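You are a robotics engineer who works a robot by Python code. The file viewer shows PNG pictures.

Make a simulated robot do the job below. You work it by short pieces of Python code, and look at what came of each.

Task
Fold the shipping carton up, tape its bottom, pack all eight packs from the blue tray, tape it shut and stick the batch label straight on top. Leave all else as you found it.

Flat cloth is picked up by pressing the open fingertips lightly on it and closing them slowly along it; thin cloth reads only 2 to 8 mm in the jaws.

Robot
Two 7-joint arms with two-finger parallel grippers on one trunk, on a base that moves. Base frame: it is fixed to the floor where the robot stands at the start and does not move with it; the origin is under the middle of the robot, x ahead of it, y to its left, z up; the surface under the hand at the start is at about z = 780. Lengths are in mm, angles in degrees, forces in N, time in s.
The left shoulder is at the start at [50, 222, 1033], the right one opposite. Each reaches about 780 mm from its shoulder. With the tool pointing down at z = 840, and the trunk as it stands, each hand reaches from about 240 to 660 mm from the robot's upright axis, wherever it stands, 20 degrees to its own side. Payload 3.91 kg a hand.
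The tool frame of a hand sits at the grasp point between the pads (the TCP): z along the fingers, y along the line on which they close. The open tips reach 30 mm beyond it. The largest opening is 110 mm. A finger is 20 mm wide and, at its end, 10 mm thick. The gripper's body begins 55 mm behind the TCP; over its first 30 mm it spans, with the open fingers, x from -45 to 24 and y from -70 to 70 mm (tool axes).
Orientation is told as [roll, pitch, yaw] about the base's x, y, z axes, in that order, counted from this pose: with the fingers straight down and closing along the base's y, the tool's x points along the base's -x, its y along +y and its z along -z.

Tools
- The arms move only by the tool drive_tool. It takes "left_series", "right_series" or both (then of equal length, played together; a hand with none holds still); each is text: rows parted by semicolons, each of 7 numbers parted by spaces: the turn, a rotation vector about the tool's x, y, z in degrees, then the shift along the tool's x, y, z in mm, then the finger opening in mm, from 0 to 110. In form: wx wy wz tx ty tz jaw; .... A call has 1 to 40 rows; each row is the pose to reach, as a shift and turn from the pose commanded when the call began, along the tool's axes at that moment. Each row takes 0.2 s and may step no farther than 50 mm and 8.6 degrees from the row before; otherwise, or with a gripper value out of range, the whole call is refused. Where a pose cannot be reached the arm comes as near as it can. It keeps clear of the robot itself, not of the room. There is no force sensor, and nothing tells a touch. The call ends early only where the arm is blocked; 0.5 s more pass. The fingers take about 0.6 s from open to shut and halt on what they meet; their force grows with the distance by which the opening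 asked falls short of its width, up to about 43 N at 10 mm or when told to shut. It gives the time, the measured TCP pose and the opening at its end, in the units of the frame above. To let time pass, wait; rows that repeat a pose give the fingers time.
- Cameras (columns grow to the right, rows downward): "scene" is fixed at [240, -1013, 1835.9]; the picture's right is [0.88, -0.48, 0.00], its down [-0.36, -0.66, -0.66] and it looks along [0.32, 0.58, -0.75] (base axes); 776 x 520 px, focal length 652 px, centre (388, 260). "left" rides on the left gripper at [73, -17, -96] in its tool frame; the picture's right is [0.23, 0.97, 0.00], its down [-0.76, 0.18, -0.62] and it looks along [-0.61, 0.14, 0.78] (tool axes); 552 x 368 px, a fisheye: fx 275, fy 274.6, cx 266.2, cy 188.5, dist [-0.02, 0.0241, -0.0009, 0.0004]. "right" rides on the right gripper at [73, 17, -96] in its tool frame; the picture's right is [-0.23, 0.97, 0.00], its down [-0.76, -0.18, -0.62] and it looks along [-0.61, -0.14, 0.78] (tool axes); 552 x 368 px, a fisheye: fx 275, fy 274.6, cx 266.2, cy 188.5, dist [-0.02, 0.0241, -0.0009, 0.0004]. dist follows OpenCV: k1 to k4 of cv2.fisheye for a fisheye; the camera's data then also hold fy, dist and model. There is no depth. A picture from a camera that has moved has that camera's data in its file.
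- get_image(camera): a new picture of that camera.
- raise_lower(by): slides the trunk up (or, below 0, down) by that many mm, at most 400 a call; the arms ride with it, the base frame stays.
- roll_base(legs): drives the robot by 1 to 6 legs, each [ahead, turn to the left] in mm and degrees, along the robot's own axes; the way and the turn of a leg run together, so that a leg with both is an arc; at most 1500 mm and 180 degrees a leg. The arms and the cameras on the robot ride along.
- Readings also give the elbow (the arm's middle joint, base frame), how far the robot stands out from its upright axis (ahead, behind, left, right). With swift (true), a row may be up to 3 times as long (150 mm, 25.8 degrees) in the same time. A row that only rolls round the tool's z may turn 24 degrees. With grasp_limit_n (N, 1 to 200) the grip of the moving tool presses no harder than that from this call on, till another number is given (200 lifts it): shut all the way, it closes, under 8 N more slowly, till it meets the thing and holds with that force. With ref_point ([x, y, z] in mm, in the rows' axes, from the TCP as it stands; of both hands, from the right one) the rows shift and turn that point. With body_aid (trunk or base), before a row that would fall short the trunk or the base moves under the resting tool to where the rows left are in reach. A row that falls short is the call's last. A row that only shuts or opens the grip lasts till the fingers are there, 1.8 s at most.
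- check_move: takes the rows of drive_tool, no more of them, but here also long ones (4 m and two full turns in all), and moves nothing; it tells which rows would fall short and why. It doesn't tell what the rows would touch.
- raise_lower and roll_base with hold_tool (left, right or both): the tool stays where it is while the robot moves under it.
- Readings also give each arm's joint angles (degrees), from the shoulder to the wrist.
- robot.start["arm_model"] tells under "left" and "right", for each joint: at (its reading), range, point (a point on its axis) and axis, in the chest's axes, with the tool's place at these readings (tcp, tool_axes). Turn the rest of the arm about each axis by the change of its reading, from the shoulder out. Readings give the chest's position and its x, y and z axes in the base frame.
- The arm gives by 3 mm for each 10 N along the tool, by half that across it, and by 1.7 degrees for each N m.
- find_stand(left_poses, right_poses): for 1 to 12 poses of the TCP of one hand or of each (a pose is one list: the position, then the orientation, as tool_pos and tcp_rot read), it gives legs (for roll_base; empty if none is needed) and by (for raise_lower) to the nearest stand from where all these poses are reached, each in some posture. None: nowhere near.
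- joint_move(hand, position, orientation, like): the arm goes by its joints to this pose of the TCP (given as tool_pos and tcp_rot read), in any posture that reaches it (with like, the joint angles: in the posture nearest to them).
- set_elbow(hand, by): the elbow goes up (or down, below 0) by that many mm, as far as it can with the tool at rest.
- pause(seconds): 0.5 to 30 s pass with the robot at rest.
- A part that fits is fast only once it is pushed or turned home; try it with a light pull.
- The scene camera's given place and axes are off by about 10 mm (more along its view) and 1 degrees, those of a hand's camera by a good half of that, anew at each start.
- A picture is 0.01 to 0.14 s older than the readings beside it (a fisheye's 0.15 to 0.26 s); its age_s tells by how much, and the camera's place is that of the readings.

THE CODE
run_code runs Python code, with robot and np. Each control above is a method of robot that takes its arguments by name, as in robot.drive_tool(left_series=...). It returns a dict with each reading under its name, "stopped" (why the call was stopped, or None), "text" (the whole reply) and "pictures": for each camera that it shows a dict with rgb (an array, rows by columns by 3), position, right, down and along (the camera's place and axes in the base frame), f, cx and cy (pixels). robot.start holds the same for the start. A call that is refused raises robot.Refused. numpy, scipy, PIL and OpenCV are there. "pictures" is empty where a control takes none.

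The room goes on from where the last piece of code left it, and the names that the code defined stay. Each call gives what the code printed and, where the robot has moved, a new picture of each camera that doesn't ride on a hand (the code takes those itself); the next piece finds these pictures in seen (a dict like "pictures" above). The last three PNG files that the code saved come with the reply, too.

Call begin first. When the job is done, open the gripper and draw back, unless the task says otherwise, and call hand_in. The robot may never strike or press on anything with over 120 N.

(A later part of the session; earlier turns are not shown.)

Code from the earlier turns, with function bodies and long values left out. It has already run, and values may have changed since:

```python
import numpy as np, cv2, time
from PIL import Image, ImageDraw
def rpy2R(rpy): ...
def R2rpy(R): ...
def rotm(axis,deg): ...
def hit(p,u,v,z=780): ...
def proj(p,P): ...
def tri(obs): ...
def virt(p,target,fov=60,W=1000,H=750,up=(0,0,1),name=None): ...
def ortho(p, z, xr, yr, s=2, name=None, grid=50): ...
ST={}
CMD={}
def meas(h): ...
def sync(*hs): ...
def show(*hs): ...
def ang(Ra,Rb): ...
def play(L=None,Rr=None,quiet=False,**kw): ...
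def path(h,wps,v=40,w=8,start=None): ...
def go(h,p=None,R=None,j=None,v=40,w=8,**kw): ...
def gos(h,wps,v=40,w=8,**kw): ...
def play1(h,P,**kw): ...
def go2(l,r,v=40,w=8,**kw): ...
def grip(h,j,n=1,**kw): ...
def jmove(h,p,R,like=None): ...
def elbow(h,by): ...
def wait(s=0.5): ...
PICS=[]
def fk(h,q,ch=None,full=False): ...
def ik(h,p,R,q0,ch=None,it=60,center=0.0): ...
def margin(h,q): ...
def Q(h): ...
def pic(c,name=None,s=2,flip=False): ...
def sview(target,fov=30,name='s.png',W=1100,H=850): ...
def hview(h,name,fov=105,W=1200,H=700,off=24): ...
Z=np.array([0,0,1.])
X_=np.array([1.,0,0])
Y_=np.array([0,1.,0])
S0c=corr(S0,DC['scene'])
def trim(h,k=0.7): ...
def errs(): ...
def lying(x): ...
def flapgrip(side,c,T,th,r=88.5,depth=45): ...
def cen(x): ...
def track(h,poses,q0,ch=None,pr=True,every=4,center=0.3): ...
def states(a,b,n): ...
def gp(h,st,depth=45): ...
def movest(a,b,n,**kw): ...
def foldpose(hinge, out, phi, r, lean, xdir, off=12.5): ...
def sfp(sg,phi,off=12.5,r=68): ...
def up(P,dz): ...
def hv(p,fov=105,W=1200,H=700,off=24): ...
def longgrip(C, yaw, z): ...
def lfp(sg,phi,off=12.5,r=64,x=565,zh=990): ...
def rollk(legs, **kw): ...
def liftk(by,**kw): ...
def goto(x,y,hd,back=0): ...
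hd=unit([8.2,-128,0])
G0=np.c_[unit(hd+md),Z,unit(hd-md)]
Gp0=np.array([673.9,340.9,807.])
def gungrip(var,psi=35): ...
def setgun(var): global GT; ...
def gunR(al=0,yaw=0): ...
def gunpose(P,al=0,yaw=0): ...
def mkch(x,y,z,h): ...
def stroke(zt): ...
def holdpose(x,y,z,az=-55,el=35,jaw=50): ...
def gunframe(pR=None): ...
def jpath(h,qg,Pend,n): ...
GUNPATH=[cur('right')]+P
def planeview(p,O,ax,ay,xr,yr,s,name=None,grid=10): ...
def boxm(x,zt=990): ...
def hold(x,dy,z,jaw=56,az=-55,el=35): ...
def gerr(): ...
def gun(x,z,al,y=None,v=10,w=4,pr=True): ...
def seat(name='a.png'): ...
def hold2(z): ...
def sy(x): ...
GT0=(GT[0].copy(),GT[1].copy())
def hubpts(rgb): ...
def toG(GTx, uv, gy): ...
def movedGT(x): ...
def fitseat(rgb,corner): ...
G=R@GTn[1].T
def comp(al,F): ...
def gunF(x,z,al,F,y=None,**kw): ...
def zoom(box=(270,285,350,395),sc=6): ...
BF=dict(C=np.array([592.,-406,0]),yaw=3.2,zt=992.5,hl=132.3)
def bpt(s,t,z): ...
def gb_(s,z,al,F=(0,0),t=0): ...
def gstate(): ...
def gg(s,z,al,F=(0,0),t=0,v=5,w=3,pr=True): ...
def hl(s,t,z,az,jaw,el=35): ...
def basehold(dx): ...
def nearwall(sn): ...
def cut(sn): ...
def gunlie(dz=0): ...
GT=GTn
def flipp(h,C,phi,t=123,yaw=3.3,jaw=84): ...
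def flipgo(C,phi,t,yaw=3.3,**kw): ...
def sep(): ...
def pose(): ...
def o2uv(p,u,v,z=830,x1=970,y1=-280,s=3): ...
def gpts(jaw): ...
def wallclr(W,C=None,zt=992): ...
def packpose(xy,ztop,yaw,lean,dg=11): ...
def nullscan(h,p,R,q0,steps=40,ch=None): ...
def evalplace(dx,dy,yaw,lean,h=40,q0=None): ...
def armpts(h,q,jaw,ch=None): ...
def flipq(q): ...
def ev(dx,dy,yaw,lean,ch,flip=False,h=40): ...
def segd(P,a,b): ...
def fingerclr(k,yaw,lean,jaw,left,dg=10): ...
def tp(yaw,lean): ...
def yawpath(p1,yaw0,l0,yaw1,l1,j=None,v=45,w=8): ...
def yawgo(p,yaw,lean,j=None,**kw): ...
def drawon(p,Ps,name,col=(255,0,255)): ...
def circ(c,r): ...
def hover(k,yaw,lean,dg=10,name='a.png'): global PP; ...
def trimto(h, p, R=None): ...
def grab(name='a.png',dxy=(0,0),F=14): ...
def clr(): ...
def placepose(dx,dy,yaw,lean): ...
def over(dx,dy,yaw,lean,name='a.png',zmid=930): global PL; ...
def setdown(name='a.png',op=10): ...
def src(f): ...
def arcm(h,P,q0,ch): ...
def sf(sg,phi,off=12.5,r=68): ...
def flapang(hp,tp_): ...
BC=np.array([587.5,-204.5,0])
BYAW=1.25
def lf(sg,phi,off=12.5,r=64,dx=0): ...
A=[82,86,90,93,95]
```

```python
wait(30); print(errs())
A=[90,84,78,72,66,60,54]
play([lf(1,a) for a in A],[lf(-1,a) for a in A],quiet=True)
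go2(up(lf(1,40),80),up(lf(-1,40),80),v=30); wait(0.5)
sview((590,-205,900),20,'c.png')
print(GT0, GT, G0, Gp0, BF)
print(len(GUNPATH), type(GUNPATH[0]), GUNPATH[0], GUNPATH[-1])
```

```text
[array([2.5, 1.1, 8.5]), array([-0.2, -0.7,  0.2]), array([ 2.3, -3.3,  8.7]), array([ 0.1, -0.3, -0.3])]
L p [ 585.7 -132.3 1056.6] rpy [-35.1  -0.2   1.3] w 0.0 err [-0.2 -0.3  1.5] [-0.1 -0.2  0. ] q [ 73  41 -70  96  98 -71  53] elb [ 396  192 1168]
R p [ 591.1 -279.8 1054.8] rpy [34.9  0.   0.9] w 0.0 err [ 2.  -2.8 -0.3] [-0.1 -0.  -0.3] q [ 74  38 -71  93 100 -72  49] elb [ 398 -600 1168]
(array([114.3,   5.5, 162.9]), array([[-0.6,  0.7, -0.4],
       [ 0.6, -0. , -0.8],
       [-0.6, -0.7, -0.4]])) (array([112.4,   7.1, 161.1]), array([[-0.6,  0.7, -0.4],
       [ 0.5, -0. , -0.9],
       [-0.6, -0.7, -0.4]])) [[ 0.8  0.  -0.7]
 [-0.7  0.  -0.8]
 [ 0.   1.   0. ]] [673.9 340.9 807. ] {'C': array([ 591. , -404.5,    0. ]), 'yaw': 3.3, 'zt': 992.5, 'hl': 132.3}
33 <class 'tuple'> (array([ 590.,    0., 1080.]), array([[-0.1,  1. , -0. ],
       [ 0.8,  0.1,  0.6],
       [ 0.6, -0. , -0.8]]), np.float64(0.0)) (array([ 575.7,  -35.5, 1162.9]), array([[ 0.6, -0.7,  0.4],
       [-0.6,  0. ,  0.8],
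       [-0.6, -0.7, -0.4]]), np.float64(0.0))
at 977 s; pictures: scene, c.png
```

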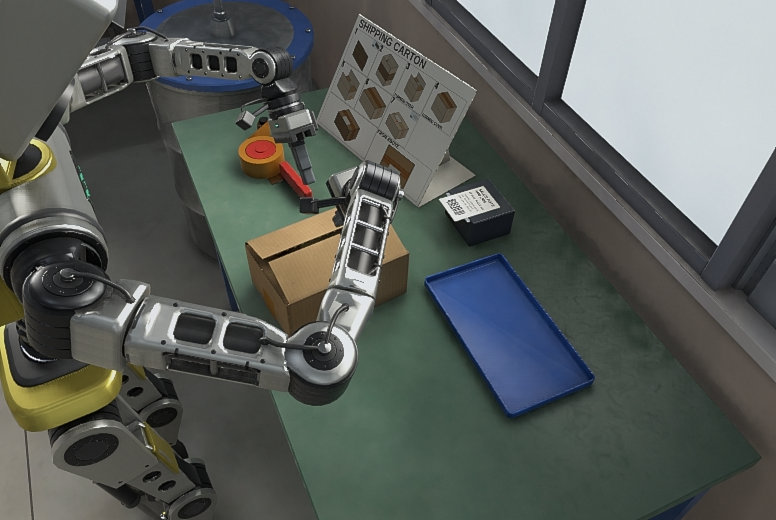

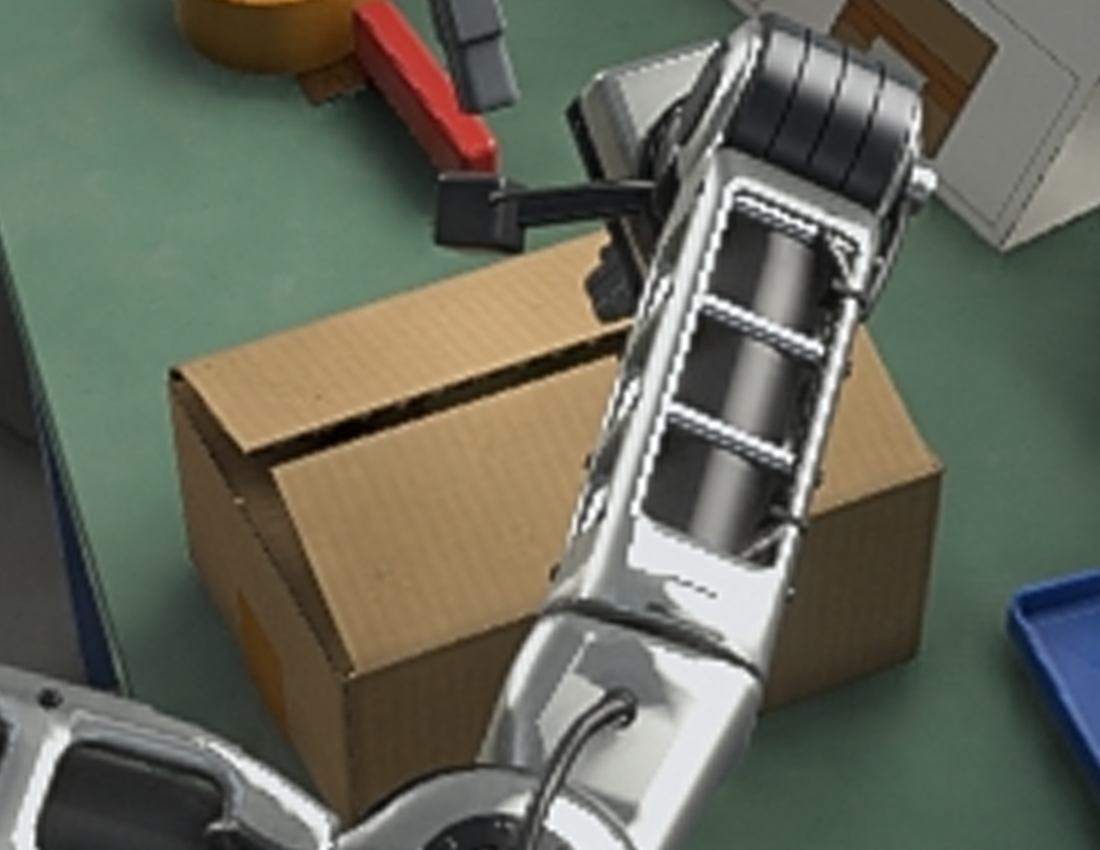

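```python
GT=GT0; setgun(-1); print(GT[0],GT0[0]); GT=GT0
pg,Rg=gungrip(-1)
GPTS=np.array([(0,0,0,30),(-35,0,10,30),(40,0,99,62),(80,0,130,20),(140,0,190,20)],float)
def boxclr(W,zt=936):
    d=np.maximum(np.abs(W[:,:2]-BC[:2])-[134,95],0); return (np.hypot(np.linalg.norm(d,axis=1),np.maximum(W[:,2]-zt,0))-W[:,3]).min()
def gunpts(p,R):
    g,G=gunframe((p,R)); return np.c_[g+GPTS[:,:3]@G.T,GPTS[:,3]]
for st in[(112,90,1160,0),(120,120,1150,0),(112,90,1120,0)]:
    ch=mkch(*st); q,e=ik('right',pg,Rg,[80,5,-73,60,93,-75,126],ch,center=0.2); W,F=armpts('right',q,50,ch)
    print(st,np.round(q),e,'elb',np.round(fk('right',q,ch,True)[2][3]),'clr',boxclr(F))
    off=np.array([st[0]-107,st[1]-54,st[2]-1068.5]); mm=99; cl=999; A=[]
    for p,R,j in path('right',[(pg+[0,0,100],Rg),(GUNPATH[0][0]+off,GUNPATH[0][1])],start=(pg,Rg,0))+[(p+off,R,j) for p,R,j in GUNPATH]:
        q,e=ik('right',p,R,q,ch,center=0.2); mm=min(mm,margin('right',q)-e); W,F=armpts('right',q,22,ch); cl=min(cl,boxclr(F),boxclr(W),boxclr(gunpts(p,R))); A.append(gunpts(p,R))
    A=np.vstack(A[12:]); print('   path margin %.0f clr %.0f'%(mm,cl),np.round(q),'gun range',np.round((A[:,:3]-A[:,3:]).min(0)),np.round((A[:,:3]+A[:,3:]).max(0)))
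print(np.round([p for p,R,j in GUNPATH[::4]]))
```

```text
[115.1   6.  163.6] [114.3   5.5 162.9]
(112, 90, 1160, 0) [ 61.   3. -70.  44.  90. -63. 115.] 0.0001649928432551444 elb [ 427. -129. 1023.] clr 28.74850346900972
   path margin 28 clr 41 [ 80.  45. -41. 107.  98. -66. -53.] gun range [423. -56. 988.] [ 760.  277. 1302.]
(120, 120, 1150, 0) [ 61.  11. -71.  54.  90. -64. 118.] 0.00021666597843353553 elb [ 431. -139. 1011.] clr 18.101307088151557
   path margin 31 clr 31 [ 80.  45. -41. 107.  98. -66. -53.] gun range [431. -26. 978.] [ 768.  303. 1292.]
(112, 90, 1120, 0) [ 65.   6. -71.  51.  90. -66. 121.] 0.00018282012638069192 elb [ 434. -145.  998.] clr 7.700964227242082
   path margin 30 clr 20 [ 80.  45. -41. 107.  98. -66. -53.] gun range [423. -56. 948.] [ 760.  273. 1262.]
[[ 590.    0. 1080.]
 [ 593.   -4. 1087.]
 [ 595.   -8. 1096.]
 [ 595.  -12. 1107.]
 [ 594.  -17. 1117.]
 [ 592.  -21. 1128.]
 [ 588.  -26. 1140.]
 [ 583.  -31. 1151.]
 [ 576.  -36. 1163.]]
at 977 s; pictures: none, as the robot has not moved
```

```python
go2(((520,60,1150),(0,0,0),56),((560,-380,1170),(0,-10,0),52),v=45,quiet=True)
p,R,j=holdpose(470,130,1190,-55,35,56)
jmove('left',p,R,like=[75,75,-45,107,-78,80,-10])
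goto(60,90,0,back=60)
rollk([[125-pose()[0],0]])
liftk(1168-ST['chest position'][2]); show()
```

```text
L p [ 459.4  145.8 1216.4] rpy [ -0.1  55.1 125.1] w 56.1 err [0. 0. 0.] [0. 0. 0.] q [ 76 110 -62 117 -38  63 -51] elb [  89  304 1264]
[[-60.   0.]
 [  0.  89.]
 [299.   0.]
 [  0. -89.]]
None [55.6, 95.3, -1.4] [482.0, 293.0, 565.0, 478.0] []
None [125.4, 97.2, -1.2] [482.0, 293.0, 566.0, 478.0] []
None [126.6, 94.0, 1168.1] [-411.0, 72.0] []
L p [ 477.   440.6 1152.1] rpy [  0.1  55.2 124.1] w 56.1 err [0. 0. 0.] [-0. -0.  0.] q [ 76 109 -61 116 -38  63 -51] elb [ 108  606 1197]
R p [ 570.1  -88.3 1105.3] rpy [ 0.2 -9.9 -1.1] w 52.2 err [-0.3 -2.9  0.7] [ 0.2  0.2 -0.2] q [  98   43  -76  105   92 -102   62] elb [ 394 -323 1200]
at 996 s; pictures: scene
```

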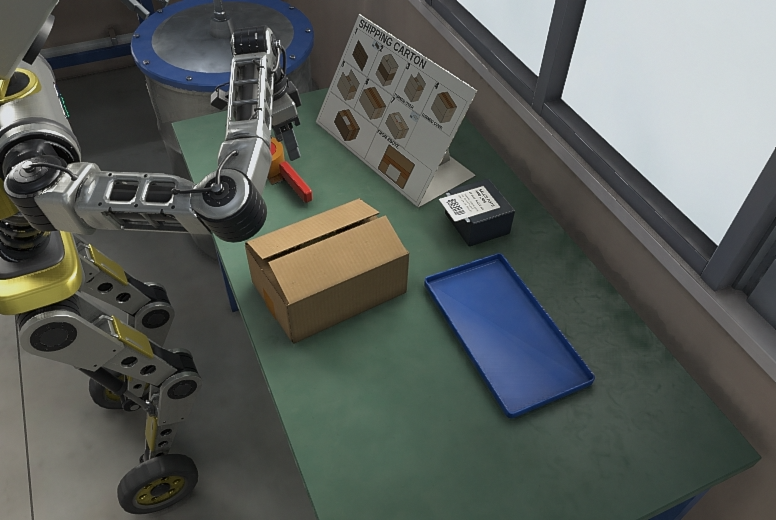

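```python
print(R2rpy(Rg),hd)
sync('right')
gos('right',[((620,40,1020),rpy2R((0,10,-50)),52),(pg-40*Rg[:,2]+[0,0,70],Rg,52)]); wait(0.6)
W,F=armpts('right',Q('right'),52); print(boxclr(F))
Gq=pic('right'); Image.fromarray(hv(Gq)['rgb']).save('a.png')
ortho(Gq,820,(560,740),(90,380),s=3,name='b.png',grid=20)
Sg=pic('scene'); 
a=np.hstack([ortho(S0c,820,(560,740),(90,380),s=2,grid=20),ortho(Sg,820,(560,740),(90,380),s=2,grid=20)]); Image.fromarray(a).save('c.png')
```

```text
[  0.   35.  -86.3] [ 0.1 -1.   0. ]
R p [654.2 116.8 915.5] rpy [  0.1  34.9 -86.1] w 52.2 err [ 0.4 -2.3 -0.3] [-0.1 -0.1  0.2] q [ 71  14 -75  64  96 -67 127] elb [ 449 -186 1073]
83.72960327829767
at 1001 s; pictures: scene, a.png, b.png, c.png
```

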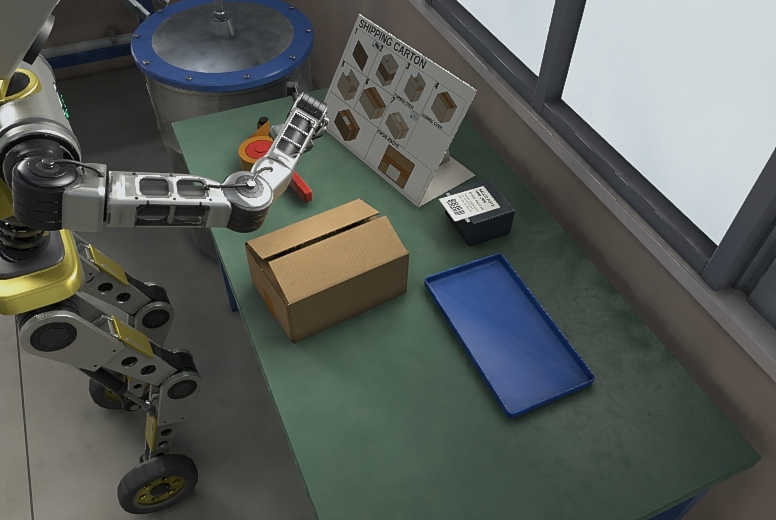

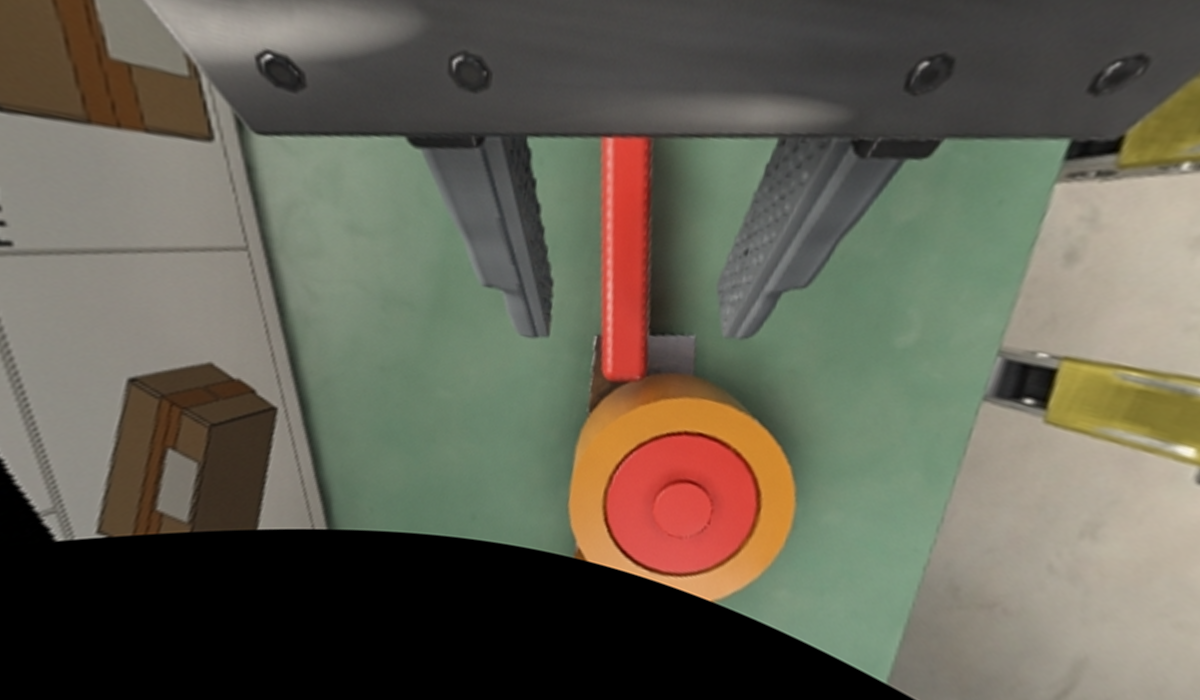

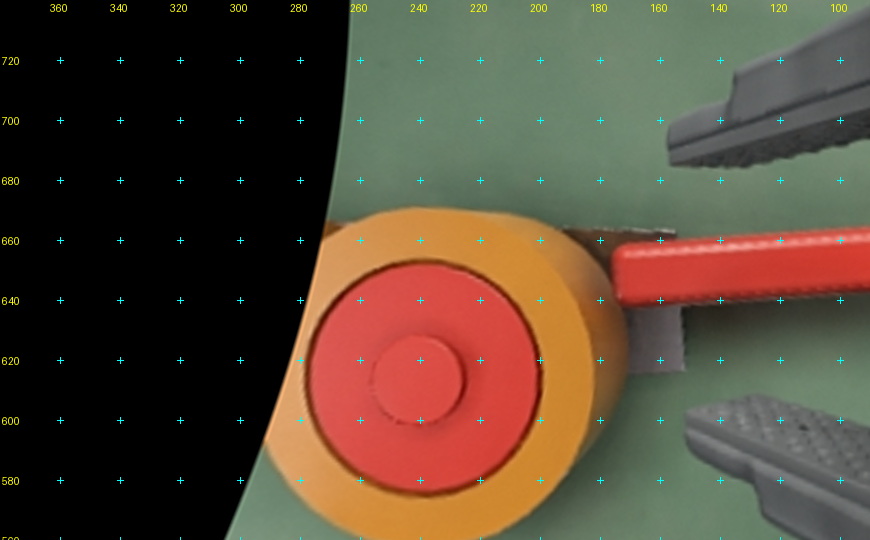

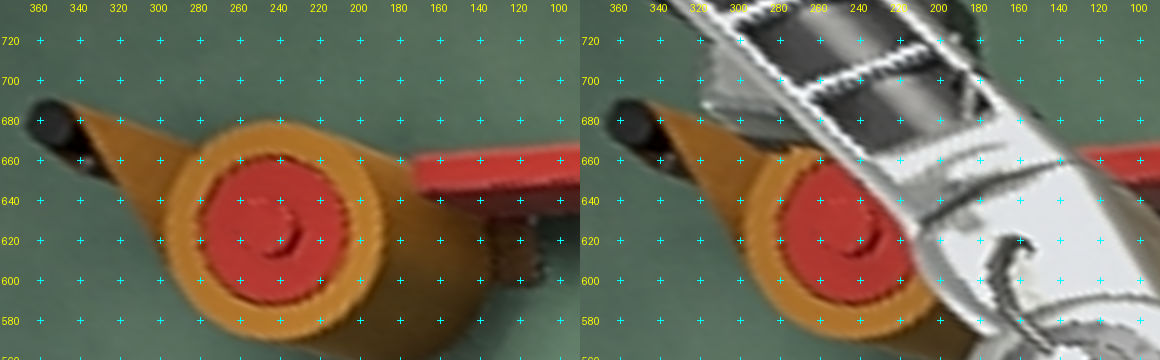

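```python
trim('right')
go('right',pg-30*Rg[:,2]+[0,0,10],Rg,v=20); print(boxclr(armpts('right',Q('right'),52)[1]))
wait(0.5); trim('right')
go('right',pg+[-1,0,0.5],Rg,v=10); print(boxclr(armpts('right',Q('right'),52)[1]))
wait(0.5); show('right')
hview('right','a.png')
```

```text
R p [653.4 126.6 848.9] rpy [  0.1  34.9 -86.1] w 52.2 err [-0.   1.8  1.3] [-0.1 -0.1  0.2] q [ 64  10 -76  56  94 -63 121] elb [ 440 -166 1045]
45.6902151938439
R p [650.9 143.1 813.1] rpy [  0.1  34.9 -86.1] w 52.2 err [-0.4  1.1 -0.4] [-0.1 -0.1  0.2] q [ 62   5 -76  48  93 -60 116] elb [ 437 -141 1032]
30.360791634534408
R p [650.8 143.  813. ] rpy [  0.1  34.9 -86.1] w 52.2 err [-0.5  1.  -0.5] [-0.1 -0.1  0.2] q [ 62   5 -76  48  93 -60 116] elb [ 437 -141 1032]
at 1004 s; pictures: scene, a.png
```

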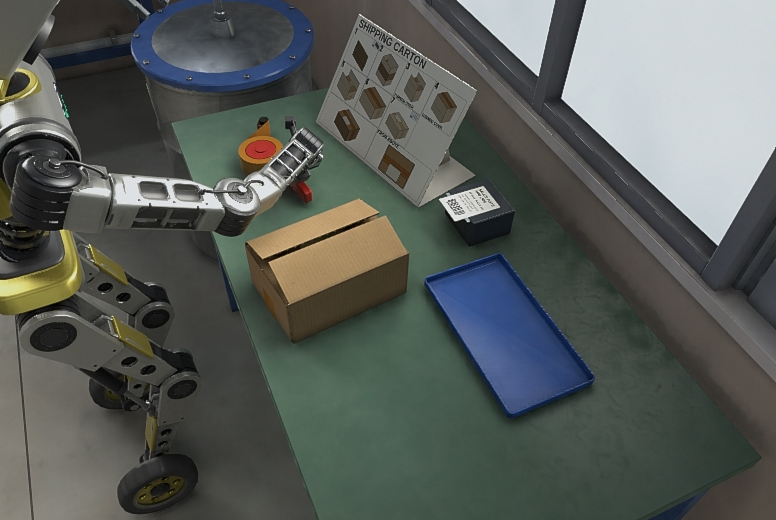

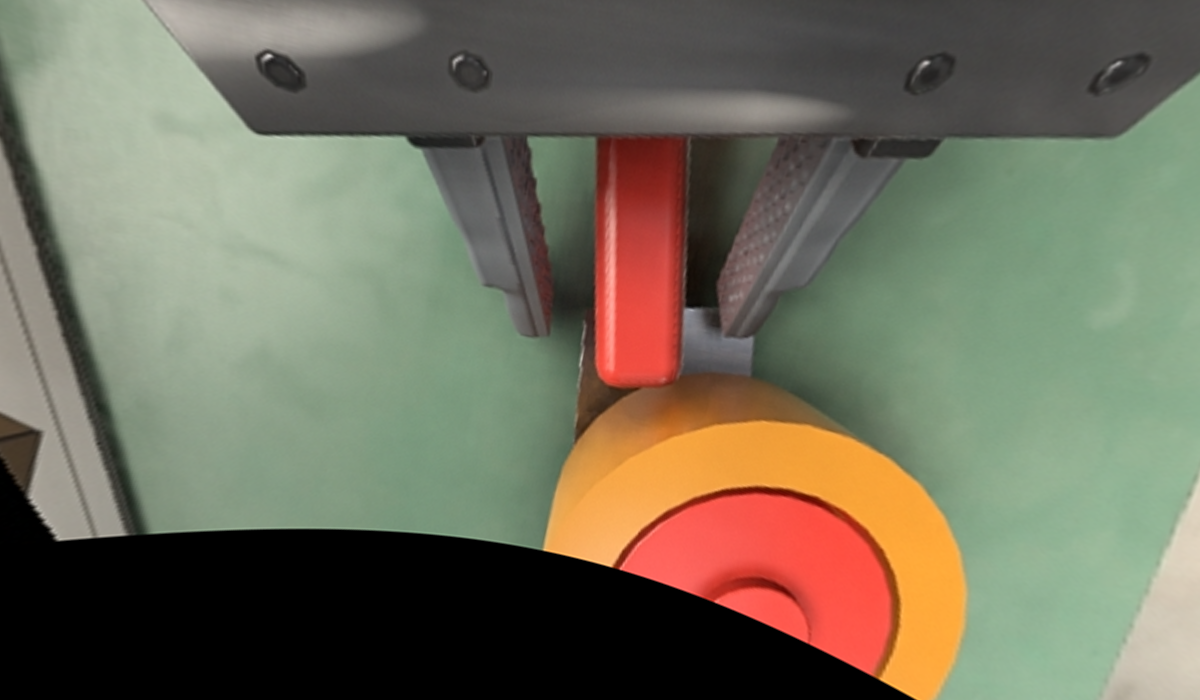

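```python
grip('right',0,grasp_limit_n=200); wait(0.5)
p,R=meas('right'); print('GT from readings',G0.T@(p-Gp0),GT0[0],ang(G0.T@R,GT0[1]))
PG2=(p.copy(),R.copy())
go('right',CMD['right'][0]+[0,0,30],v=10,quiet=True); go('right',CMD['right'][0]+[0,0,90],v=30); wait(0.6)
seat('a.png')
```

```text
R p [650.9 142.8 813.1] rpy [  0.1  34.9 -86.2] w 21.7 err [-0.4  0.8 -0.4] [-0.1 -0.1  0.1] q [ 62   5 -76  48  93 -60 117] elb [ 437 -141 1032]
GT from readings [113.5   6.1 164. ] [114.3   5.5 162.9] 0.28794867305721555
R p [651.4 143.2 933.3] rpy [ -0.2  35.  -86.4] w 21.8 err [ 0.1  1.2 -0.2] [-0.   0.2  0. ] q [ 72  11 -75  64  95 -68 130] elb [ 456 -171 1086]
at 1008 s; pictures: scene, a.png
```

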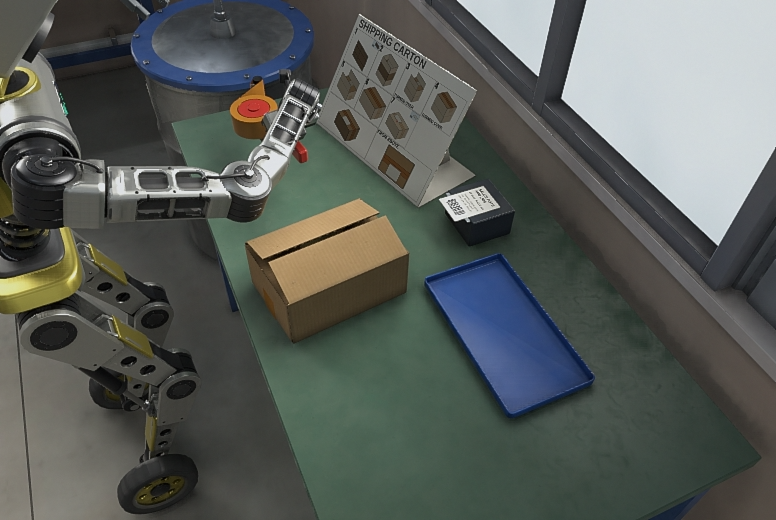

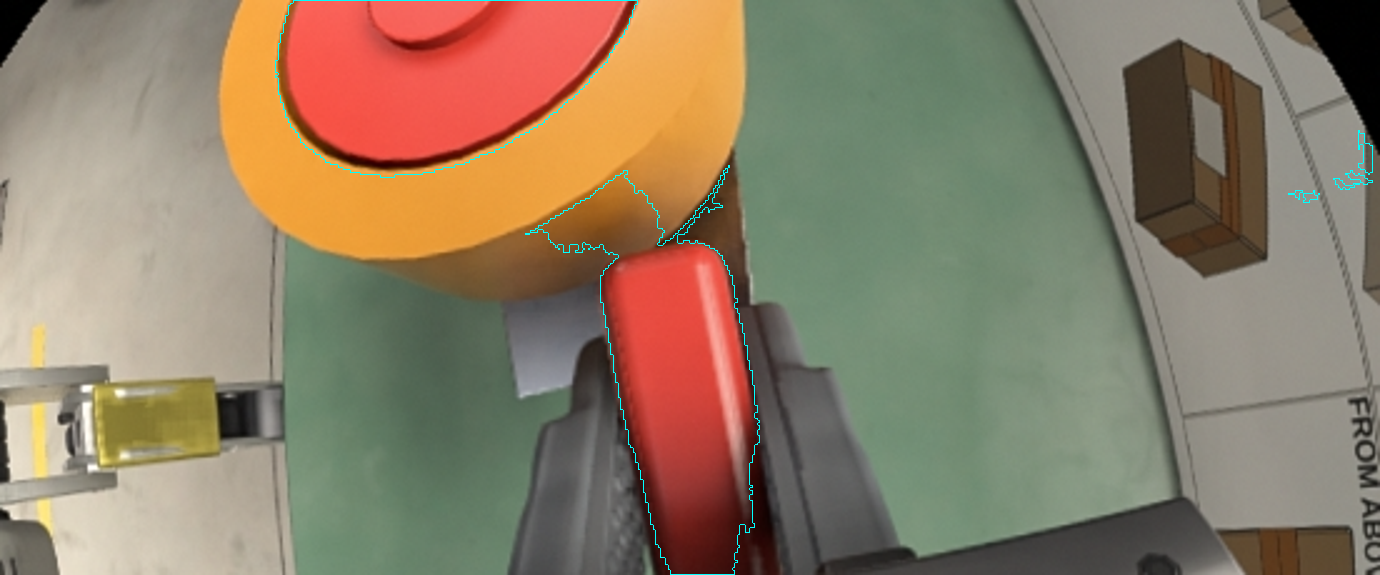

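```python
GT=GT0
g=PICS[-1]; gt=fitseat(g['rgb'],(208,159)); print(gt[0],ang(gt[1],GT0[1]))
off=np.array([15,40,100.])
go('right',GUNPATH[0][0]+off,GUNPATH[0][1],v=35,quiet=True)
play1('right',[(p+off,R,0) for p,R,j in GUNPATH]); wait(0.6)
seat('a.png'); print(gunframe())
```

```text
seat [-0.6 -0.6  0.4] res 1.0246831517124093
[114.9   5.6 163.5] 0.39861283578309603
R p [ 590.6    5.6 1262.6] rpy [-60.3 -35.6 135. ] w 21.8 err [-0.1  1.1 -0.3] [ 0.2  0.4 -0.3] q [ 77  40 -36 107  94 -70 -52] elb [ 402 -314 1132]
(array([ 704.7,    9.5, 1098.1]), array([[-1., -0.,  0.],
       [ 0., -1., -0.],
       [ 0., -0.,  1.]]))
at 1019 s; pictures: scene, a.png
```

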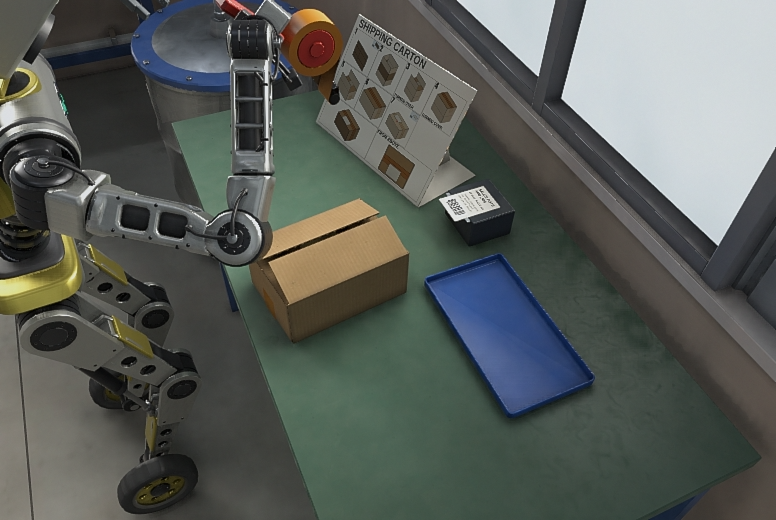

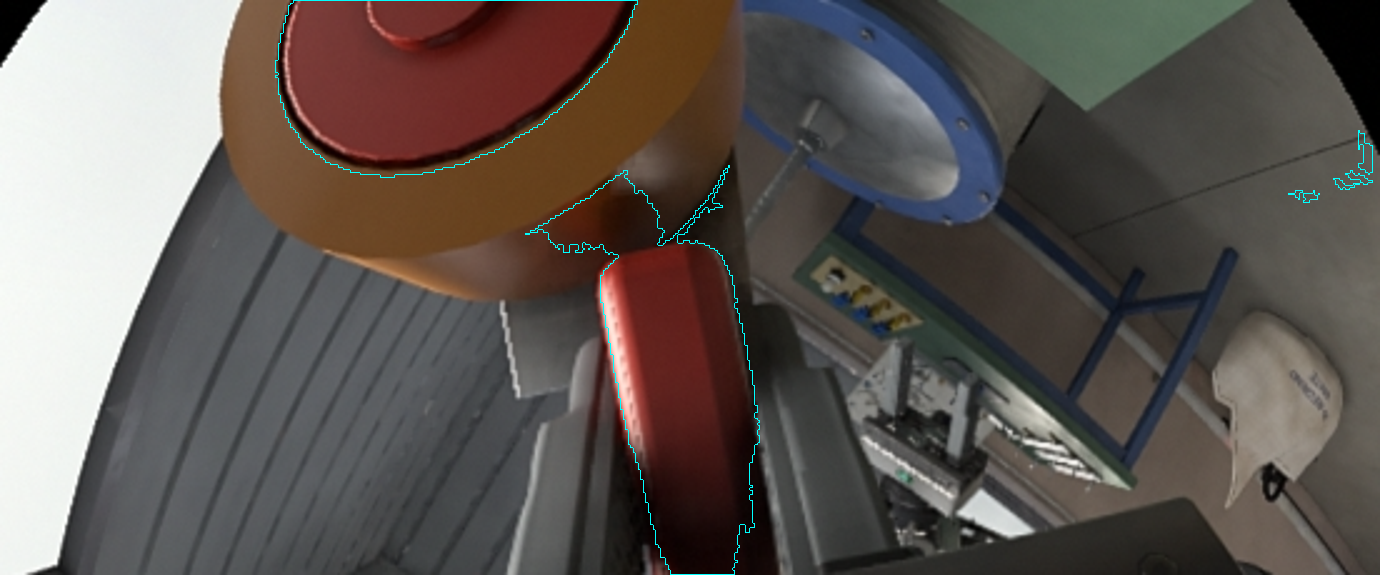

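```python
gb2=PICS[-1]
vv_=virt(Sg,(590,-205,880),18,1300,1000,name='b.png')
im=Image.fromarray(vv_['rgb']); d=ImageDraw.Draw(im)
Rz=rotm(Z,BYAW); sk=np.tan(np.radians(2.2))
def bc(s,t,z): return BC+Rz@[s-t*sk,t,0]+Z*z
for s in(-132.2,132.2):
    for t in(-93,93):
        for z in(780,900):
            u,v=proj(vv_,bc(s,t,z)); d.ellipse([u-3,v-3,u+3,v+3],outline=(0,255,255))
im.save('b.png')
goto(55,-145,0,back=70)
rollk([[120-pose()[0],0]]); show()
```

```text
[[-70.   0.]
 [  0. -89.]
 [244.   0.]
 [  0.  90.]]
None [50.8, -137.7, -1.7] [499.0, 293.0, 565.0, 478.0] []
None [123.9, -141.1, -1.9] [499.0, 293.0, 565.0, 478.0] []
L p [ 472.6  203.5 1149.6] rpy [  0.3  55.1 123.8] w 56.1 err [ 0.9  1.1 -2.4] [ 0.   0.2 -0.1] q [ 77 109 -62 116 -38  63 -51] elb [ 109  367 1198]
R p [ 582.9 -234.9 1261.4] rpy [-60.5 -35.4 135. ] w 21.8 err [ 0.5 -0.2 -1.3] [ 0.1  0.3 -0.3] q [ 76  40 -36 107  94 -70 -52] elb [ 393 -558 1129]
at 1030 s; pictures: scene, b.png
```

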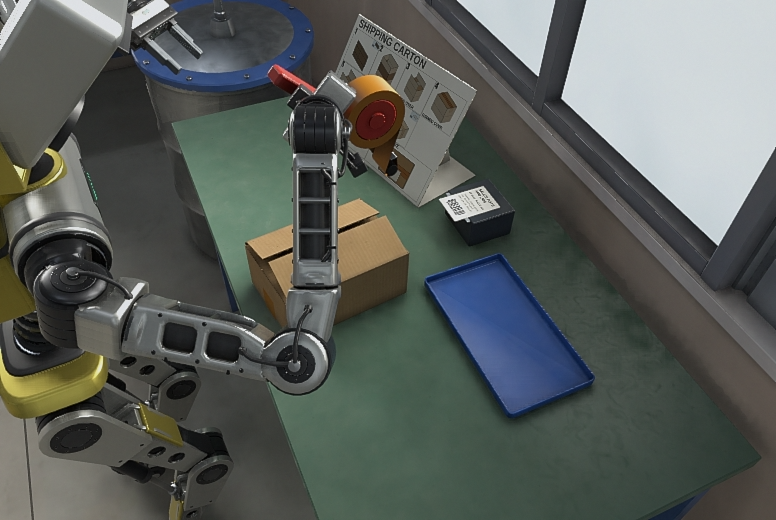

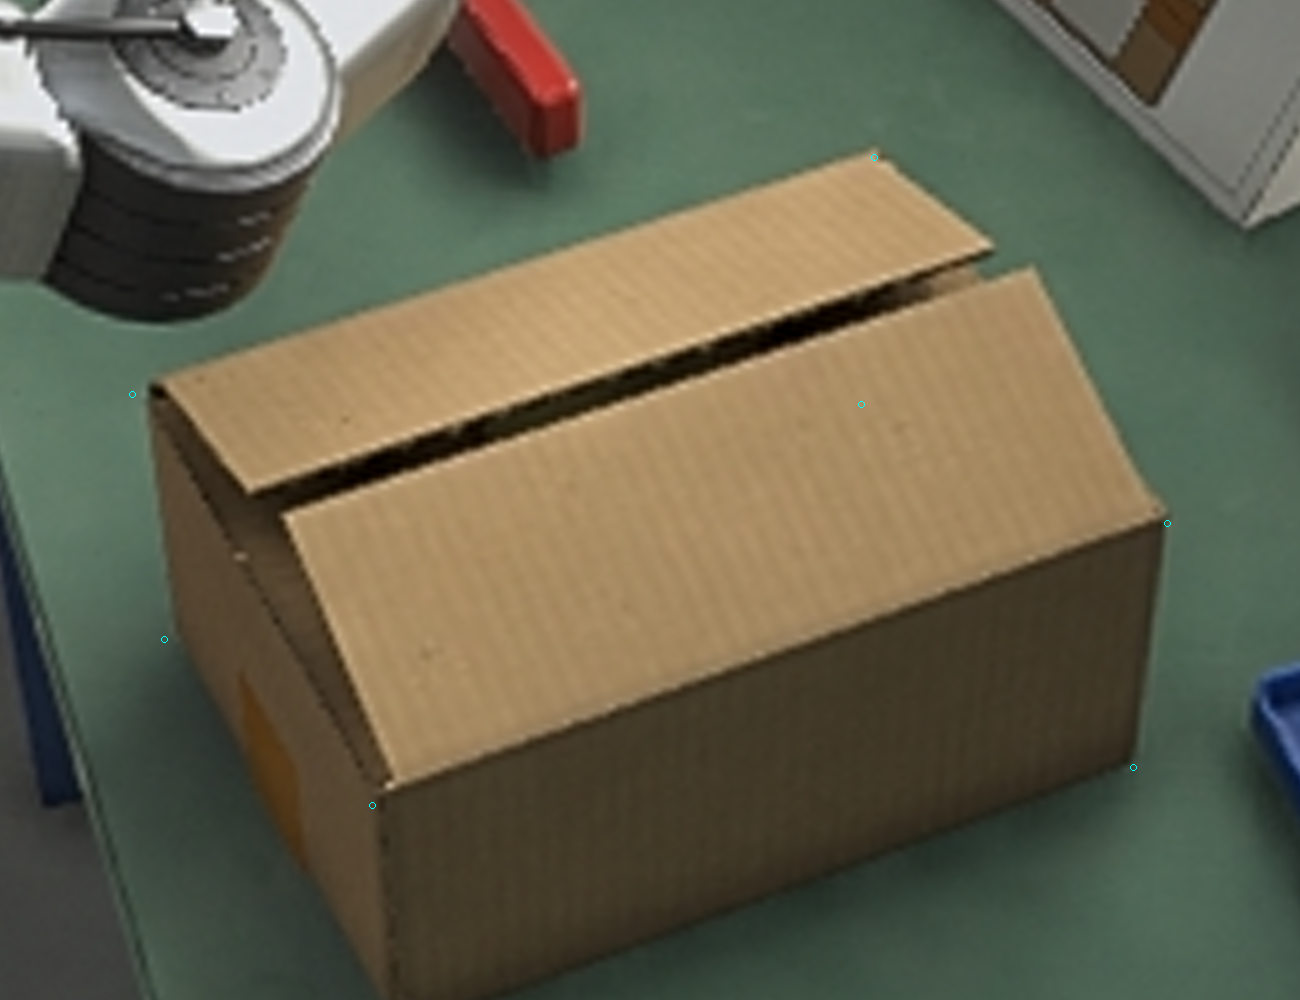

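```python
for u,v in[(148,386),(385,793),(1168,514),(877,150)]: print(hit(vv_,u,v,902))
print(hit(vv_,1134,762,780),hit(vv_,174,630,780))
liftk(1138-ST['chest position'][2])
BF=dict(C=np.array([589.,-204.5,0]),yaw=1.25,zt=902.5,hl=131.5)
# gun out to the far side first
go('right',*gunpose(bpt(165,0,1030),-20,BF['yaw']),v=30,w=5)
P=hl(-75,0,85,-55,56); print(P[0],R2rpy(P[1]))
q,e=ik('left',P[0],P[1],Q('left'),center=0.3); print(q,e,fk('left',q,None,True)[2][[3,5]])
P2=hl(-75,0,-6,-55,56); q,e=ik('left',P2[0],P2[1],q,center=0.3); print(q,e,fk('left',q,None,True)[2][[3,5]])
```

```text
[ 455.1 -114.9  902. ]
[ 465.3 -298.8  902. ]
[ 726.5 -292.5  902. ]
[ 715.4 -107.5  902. ]
[ 726.6 -292.5  780. ] [ 453.9 -111.6  780. ]
None [119.6, -142.5, 1138.5] [-380.0, 102.0] []
R p [ 702.7 -208.3 1218.9] rpy [-39.  -48.1 122. ] w 21.8 err [ 0.3 -0.8 -3.3] [ 0.1  0.4 -0.2] q [ 89  19 -42  60  99 -82 -65] elb [ 447 -462 1143]
[ 502.9 -190.9 1012.9] [  0.   55.  126.3]
[  69.    32.2  -73.5  131.8 -138.8   65.    47.1] 0.001690129199314128 [[ 426.5  213.7 1049.7]
 [ 411.   -65.3 1121.9]]
[  47.    31.8  -71.1  127.3 -153.9   59.3   37.1] 0.002405351331278268 [[ 376.4  213.3  963.7]
 [ 410.9  -65.3 1030.9]]
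at 1033 s; pictures: scene
```

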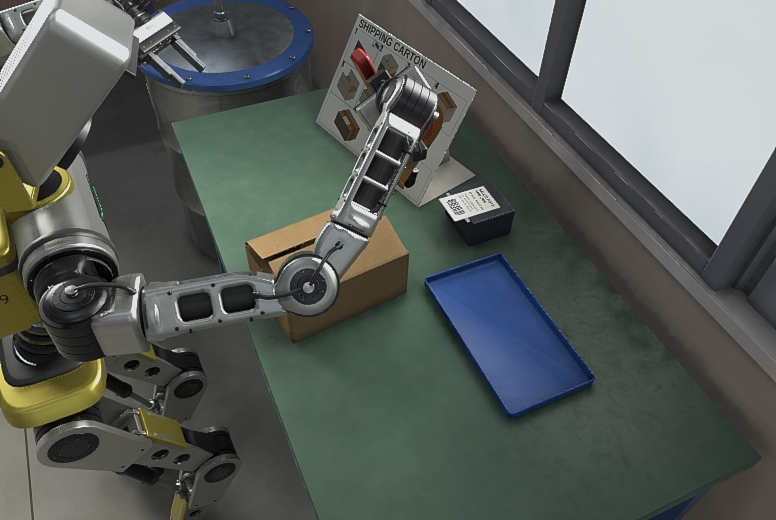

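```python
BF['C']=np.array([590.,-204,0]); BF['yaw']=1.4
sync('left')
gos('left',[((500,0,1080),hl(-75,0,85,-55,56)[1]),hl(-75,0,75,-55,56)]); wait(0.6)
L1=pic('left'); v=hv(L1); Image.fromarray(v['rgb']).save('a.png')
Image.fromarray(L1['rgb']).resize((1104,736),Image.BICUBIC).rotate(180).save('b.png')
```

```text
L p [ 502.2 -191.1 1002. ] rpy [  0.1  55.  126.5] w 56.1 err [-1.6 -0.4 -0.9] [-0.  0.  0.] q [  65   32  -72  132 -141   66   45] elb [ 421  212 1032]
at 1037 s; pictures: scene, a.png, b.png
```

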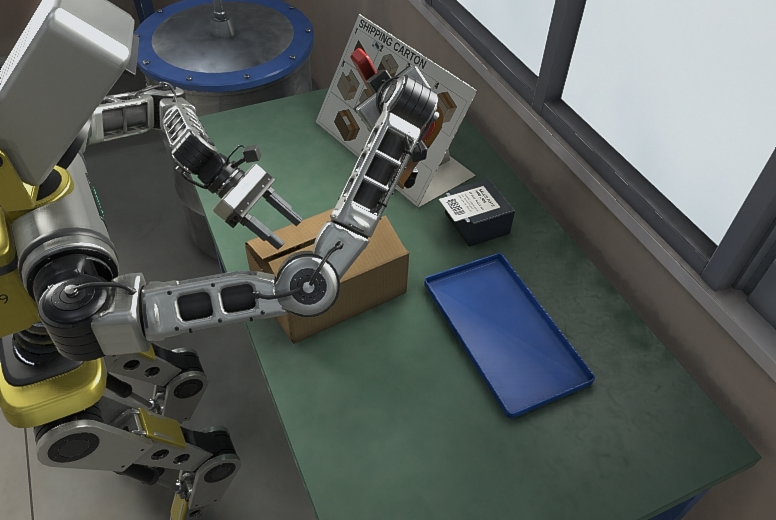

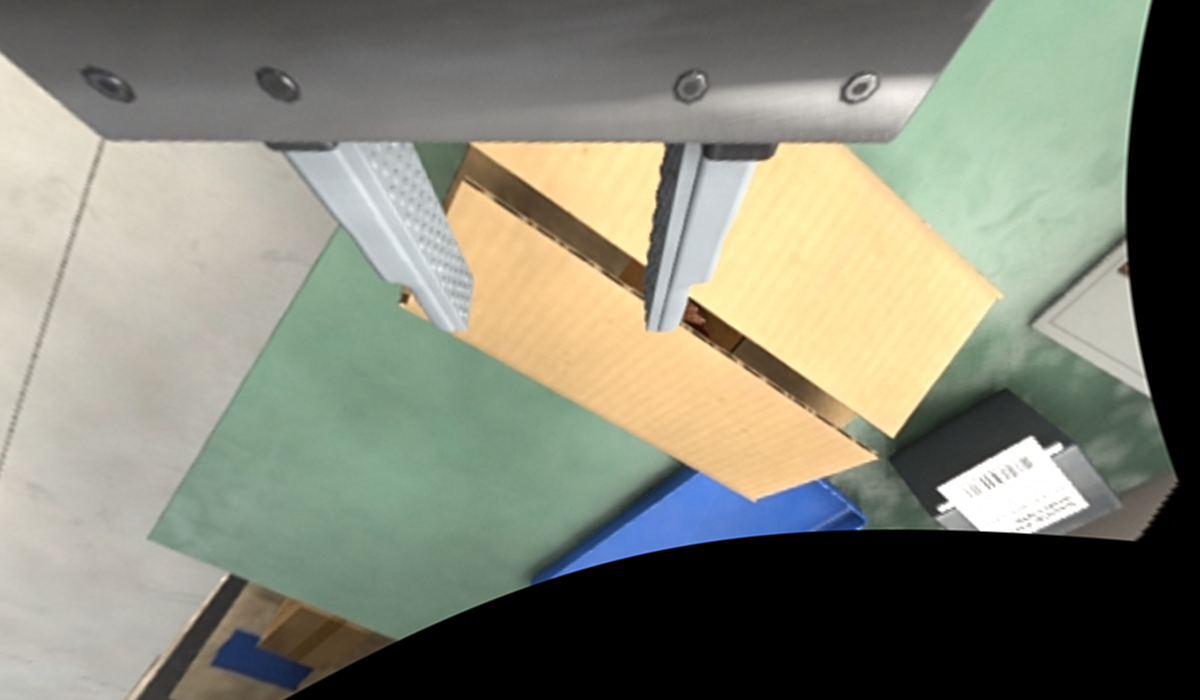

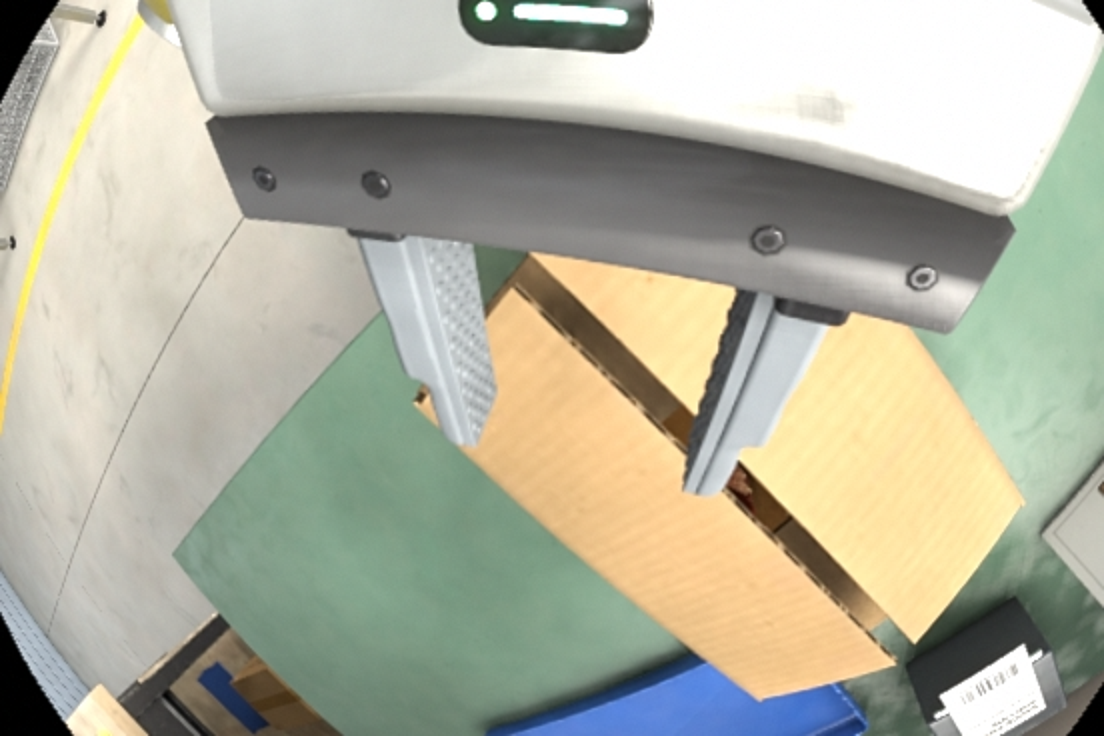

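```python
v=hv(L1)
for u,w in[(1001,296),(757,500),(400,300)]: print(hit(v,u,w,902), tri([(v,u,w),(vv_,*{1001:(877,150),757:(1168,514),400:(385,793)}[u])]))
elbow('left',90)
trim('left')
go('left',*hl(-75,0,35,-55,56),v=20,quiet=True)
go('left',*hl(-75,0,0,-55,56),v=6); 
go('left',*hl(-75,0,-7,-55,56),v=3); wait(0.6); print(errs())
L2=pic('left'); Image.fromarray(hv(L2)['rgb']).save('a.png')
ortho(L2,902.5,(440,760),(-320,-90),s=3,name='b.png',grid=20)
```

```text
[ 715.4 -105.9  902. ] (array([ 716.4, -105.8,  900.6]), array([0.3, 0.3]))
[ 726.5 -288.7  902. ] (array([ 728.3, -290.2,  899.6]), array([0.6, 0.6]))
[ 465.3 -293.4  902. ] (array([ 465.5, -296. ,  898.4]), array([0.7, 0.7]))
None
L p [ 502.7 -191.1 1002. ] rpy [  0.1  55.  126.6] w 56.1 err [-1.1 -0.4 -0.9] [-0.   0.   0.1] q [  85   34  -93  132 -142   54   62] elb [ 436  221 1121]
L p [ 504.4 -191.1  931.1] rpy [  0.   55.4 126.3] w 56.1 err [ 0.6 -0.4  3.2] [-0.3 -0.2 -0.1] q [  75   34  -97  128 -157   50   63] elb [ 428  225 1067]
L p [ 504.  -191.5  929.1] rpy [ -0.2  56.2 126. ] w 56.1 err [ 0.2 -0.8  8.2] [-0.9 -0.8 -0.2] q [  74   34  -97  128 -158   50   63] elb [ 424  225 1062]
[array([ 0.2, -0.7,  8.1]), array([-1. , -0.9, -0.1]), array([-0. , -0.1, -3.3]), array([ 0.1,  0.4, -0.3])]
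at 1042 s; pictures: scene, a.png, b.png
```

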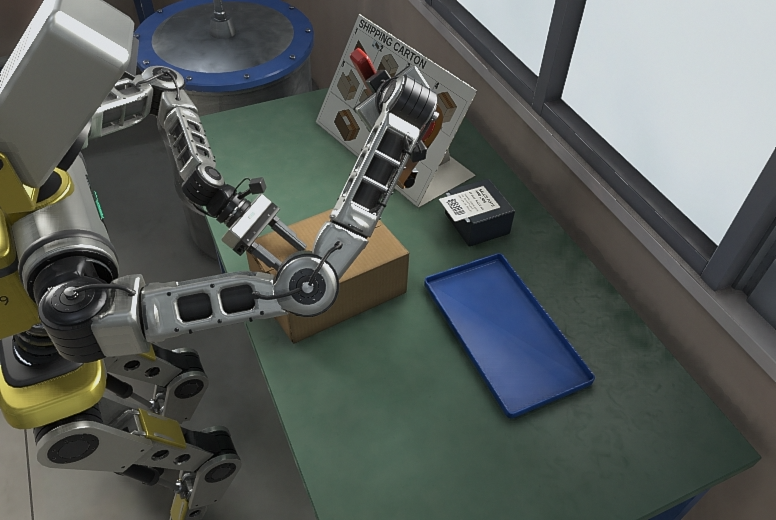

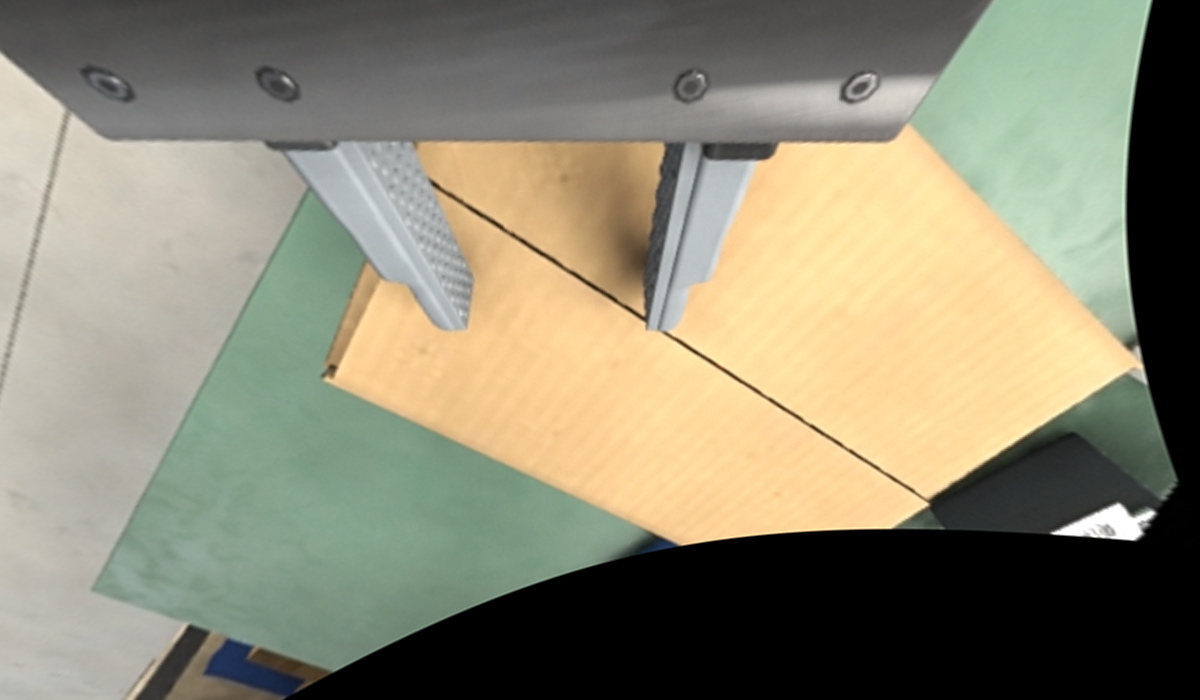

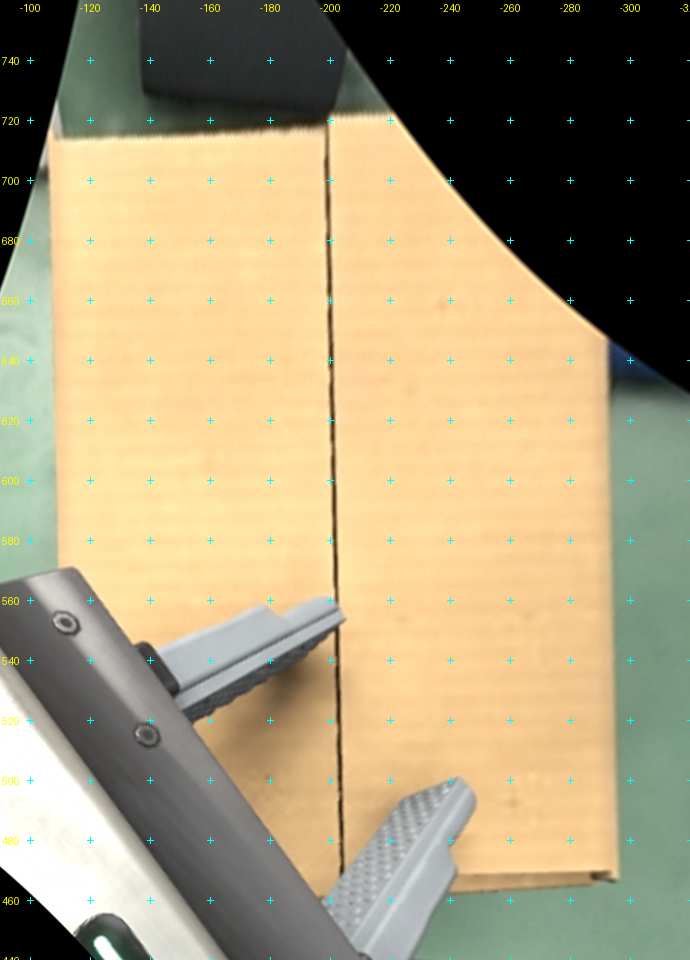

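```python
BF=dict(C=np.array([591.,-202.5,0]),yaw=1.3,zt=903.,hl=132)
trim('right',0.8)
gg(170,40,-35,v=25,w=4); gg(162,-50,-35,v=15); wait(0.6); show('right')
Sg2=pic('scene'); v=virt(Sg2,(745,-200,880),10,1100,850)
im=Image.fromarray((255*(v['rgb']/255.)**0.7).astype(np.uint8)); d=ImageDraw.Draw(im)
g,G=gunframe()
for yy in(-25,25):
    a=np.radians(np.arange(0,361,15)); P=g+(np.c_[11.7*np.cos(a),yy+0*a,11.7*np.sin(a)])@G.T
    d.line([tuple(x) for x in proj(v,P)],fill=(0,255,255))
im.save('a.png')
```

```text
NOTE ['right hand out of reach, approached as far as the arm can: row 4 (row 4: the arm is stretched; short by 7.0 mm and 1.0 degrees)']
R p [ 754.6 -205.1 1147.5] rpy [-19.5 -53.2 107.2] w 21.8 err [-6.3 -1.   5.5] [-0.2 -1.2  0.1] q [ 99   0 -42   6  98 -90 -87] elb [ 454 -361 1198]
(170, 40, -35, (0, 0)) at [168.   -1.5  45.5] err [0. 0. 0.] rot [0. 0. 0.] 21.8 L [ 0.2 -0.5  8.2]
Traceback (most recent call last):
  File "code158", line 3, in <module>
    gg(170,40,-35,v=25,w=4); gg(162,-50,-35,v=15); wait(0.6); show('right')
    ~~^^^^^^^^^^^^^^^^^^^^^
  File "code87", line 13, in gg
    assert ok and ST['right_width']<22.8, 'stop'
           ^^^^^^^^^^^^^^^^^^^^^^^^^^^^^
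AssertionError: stop
at 1044 s; pictures: scene
```

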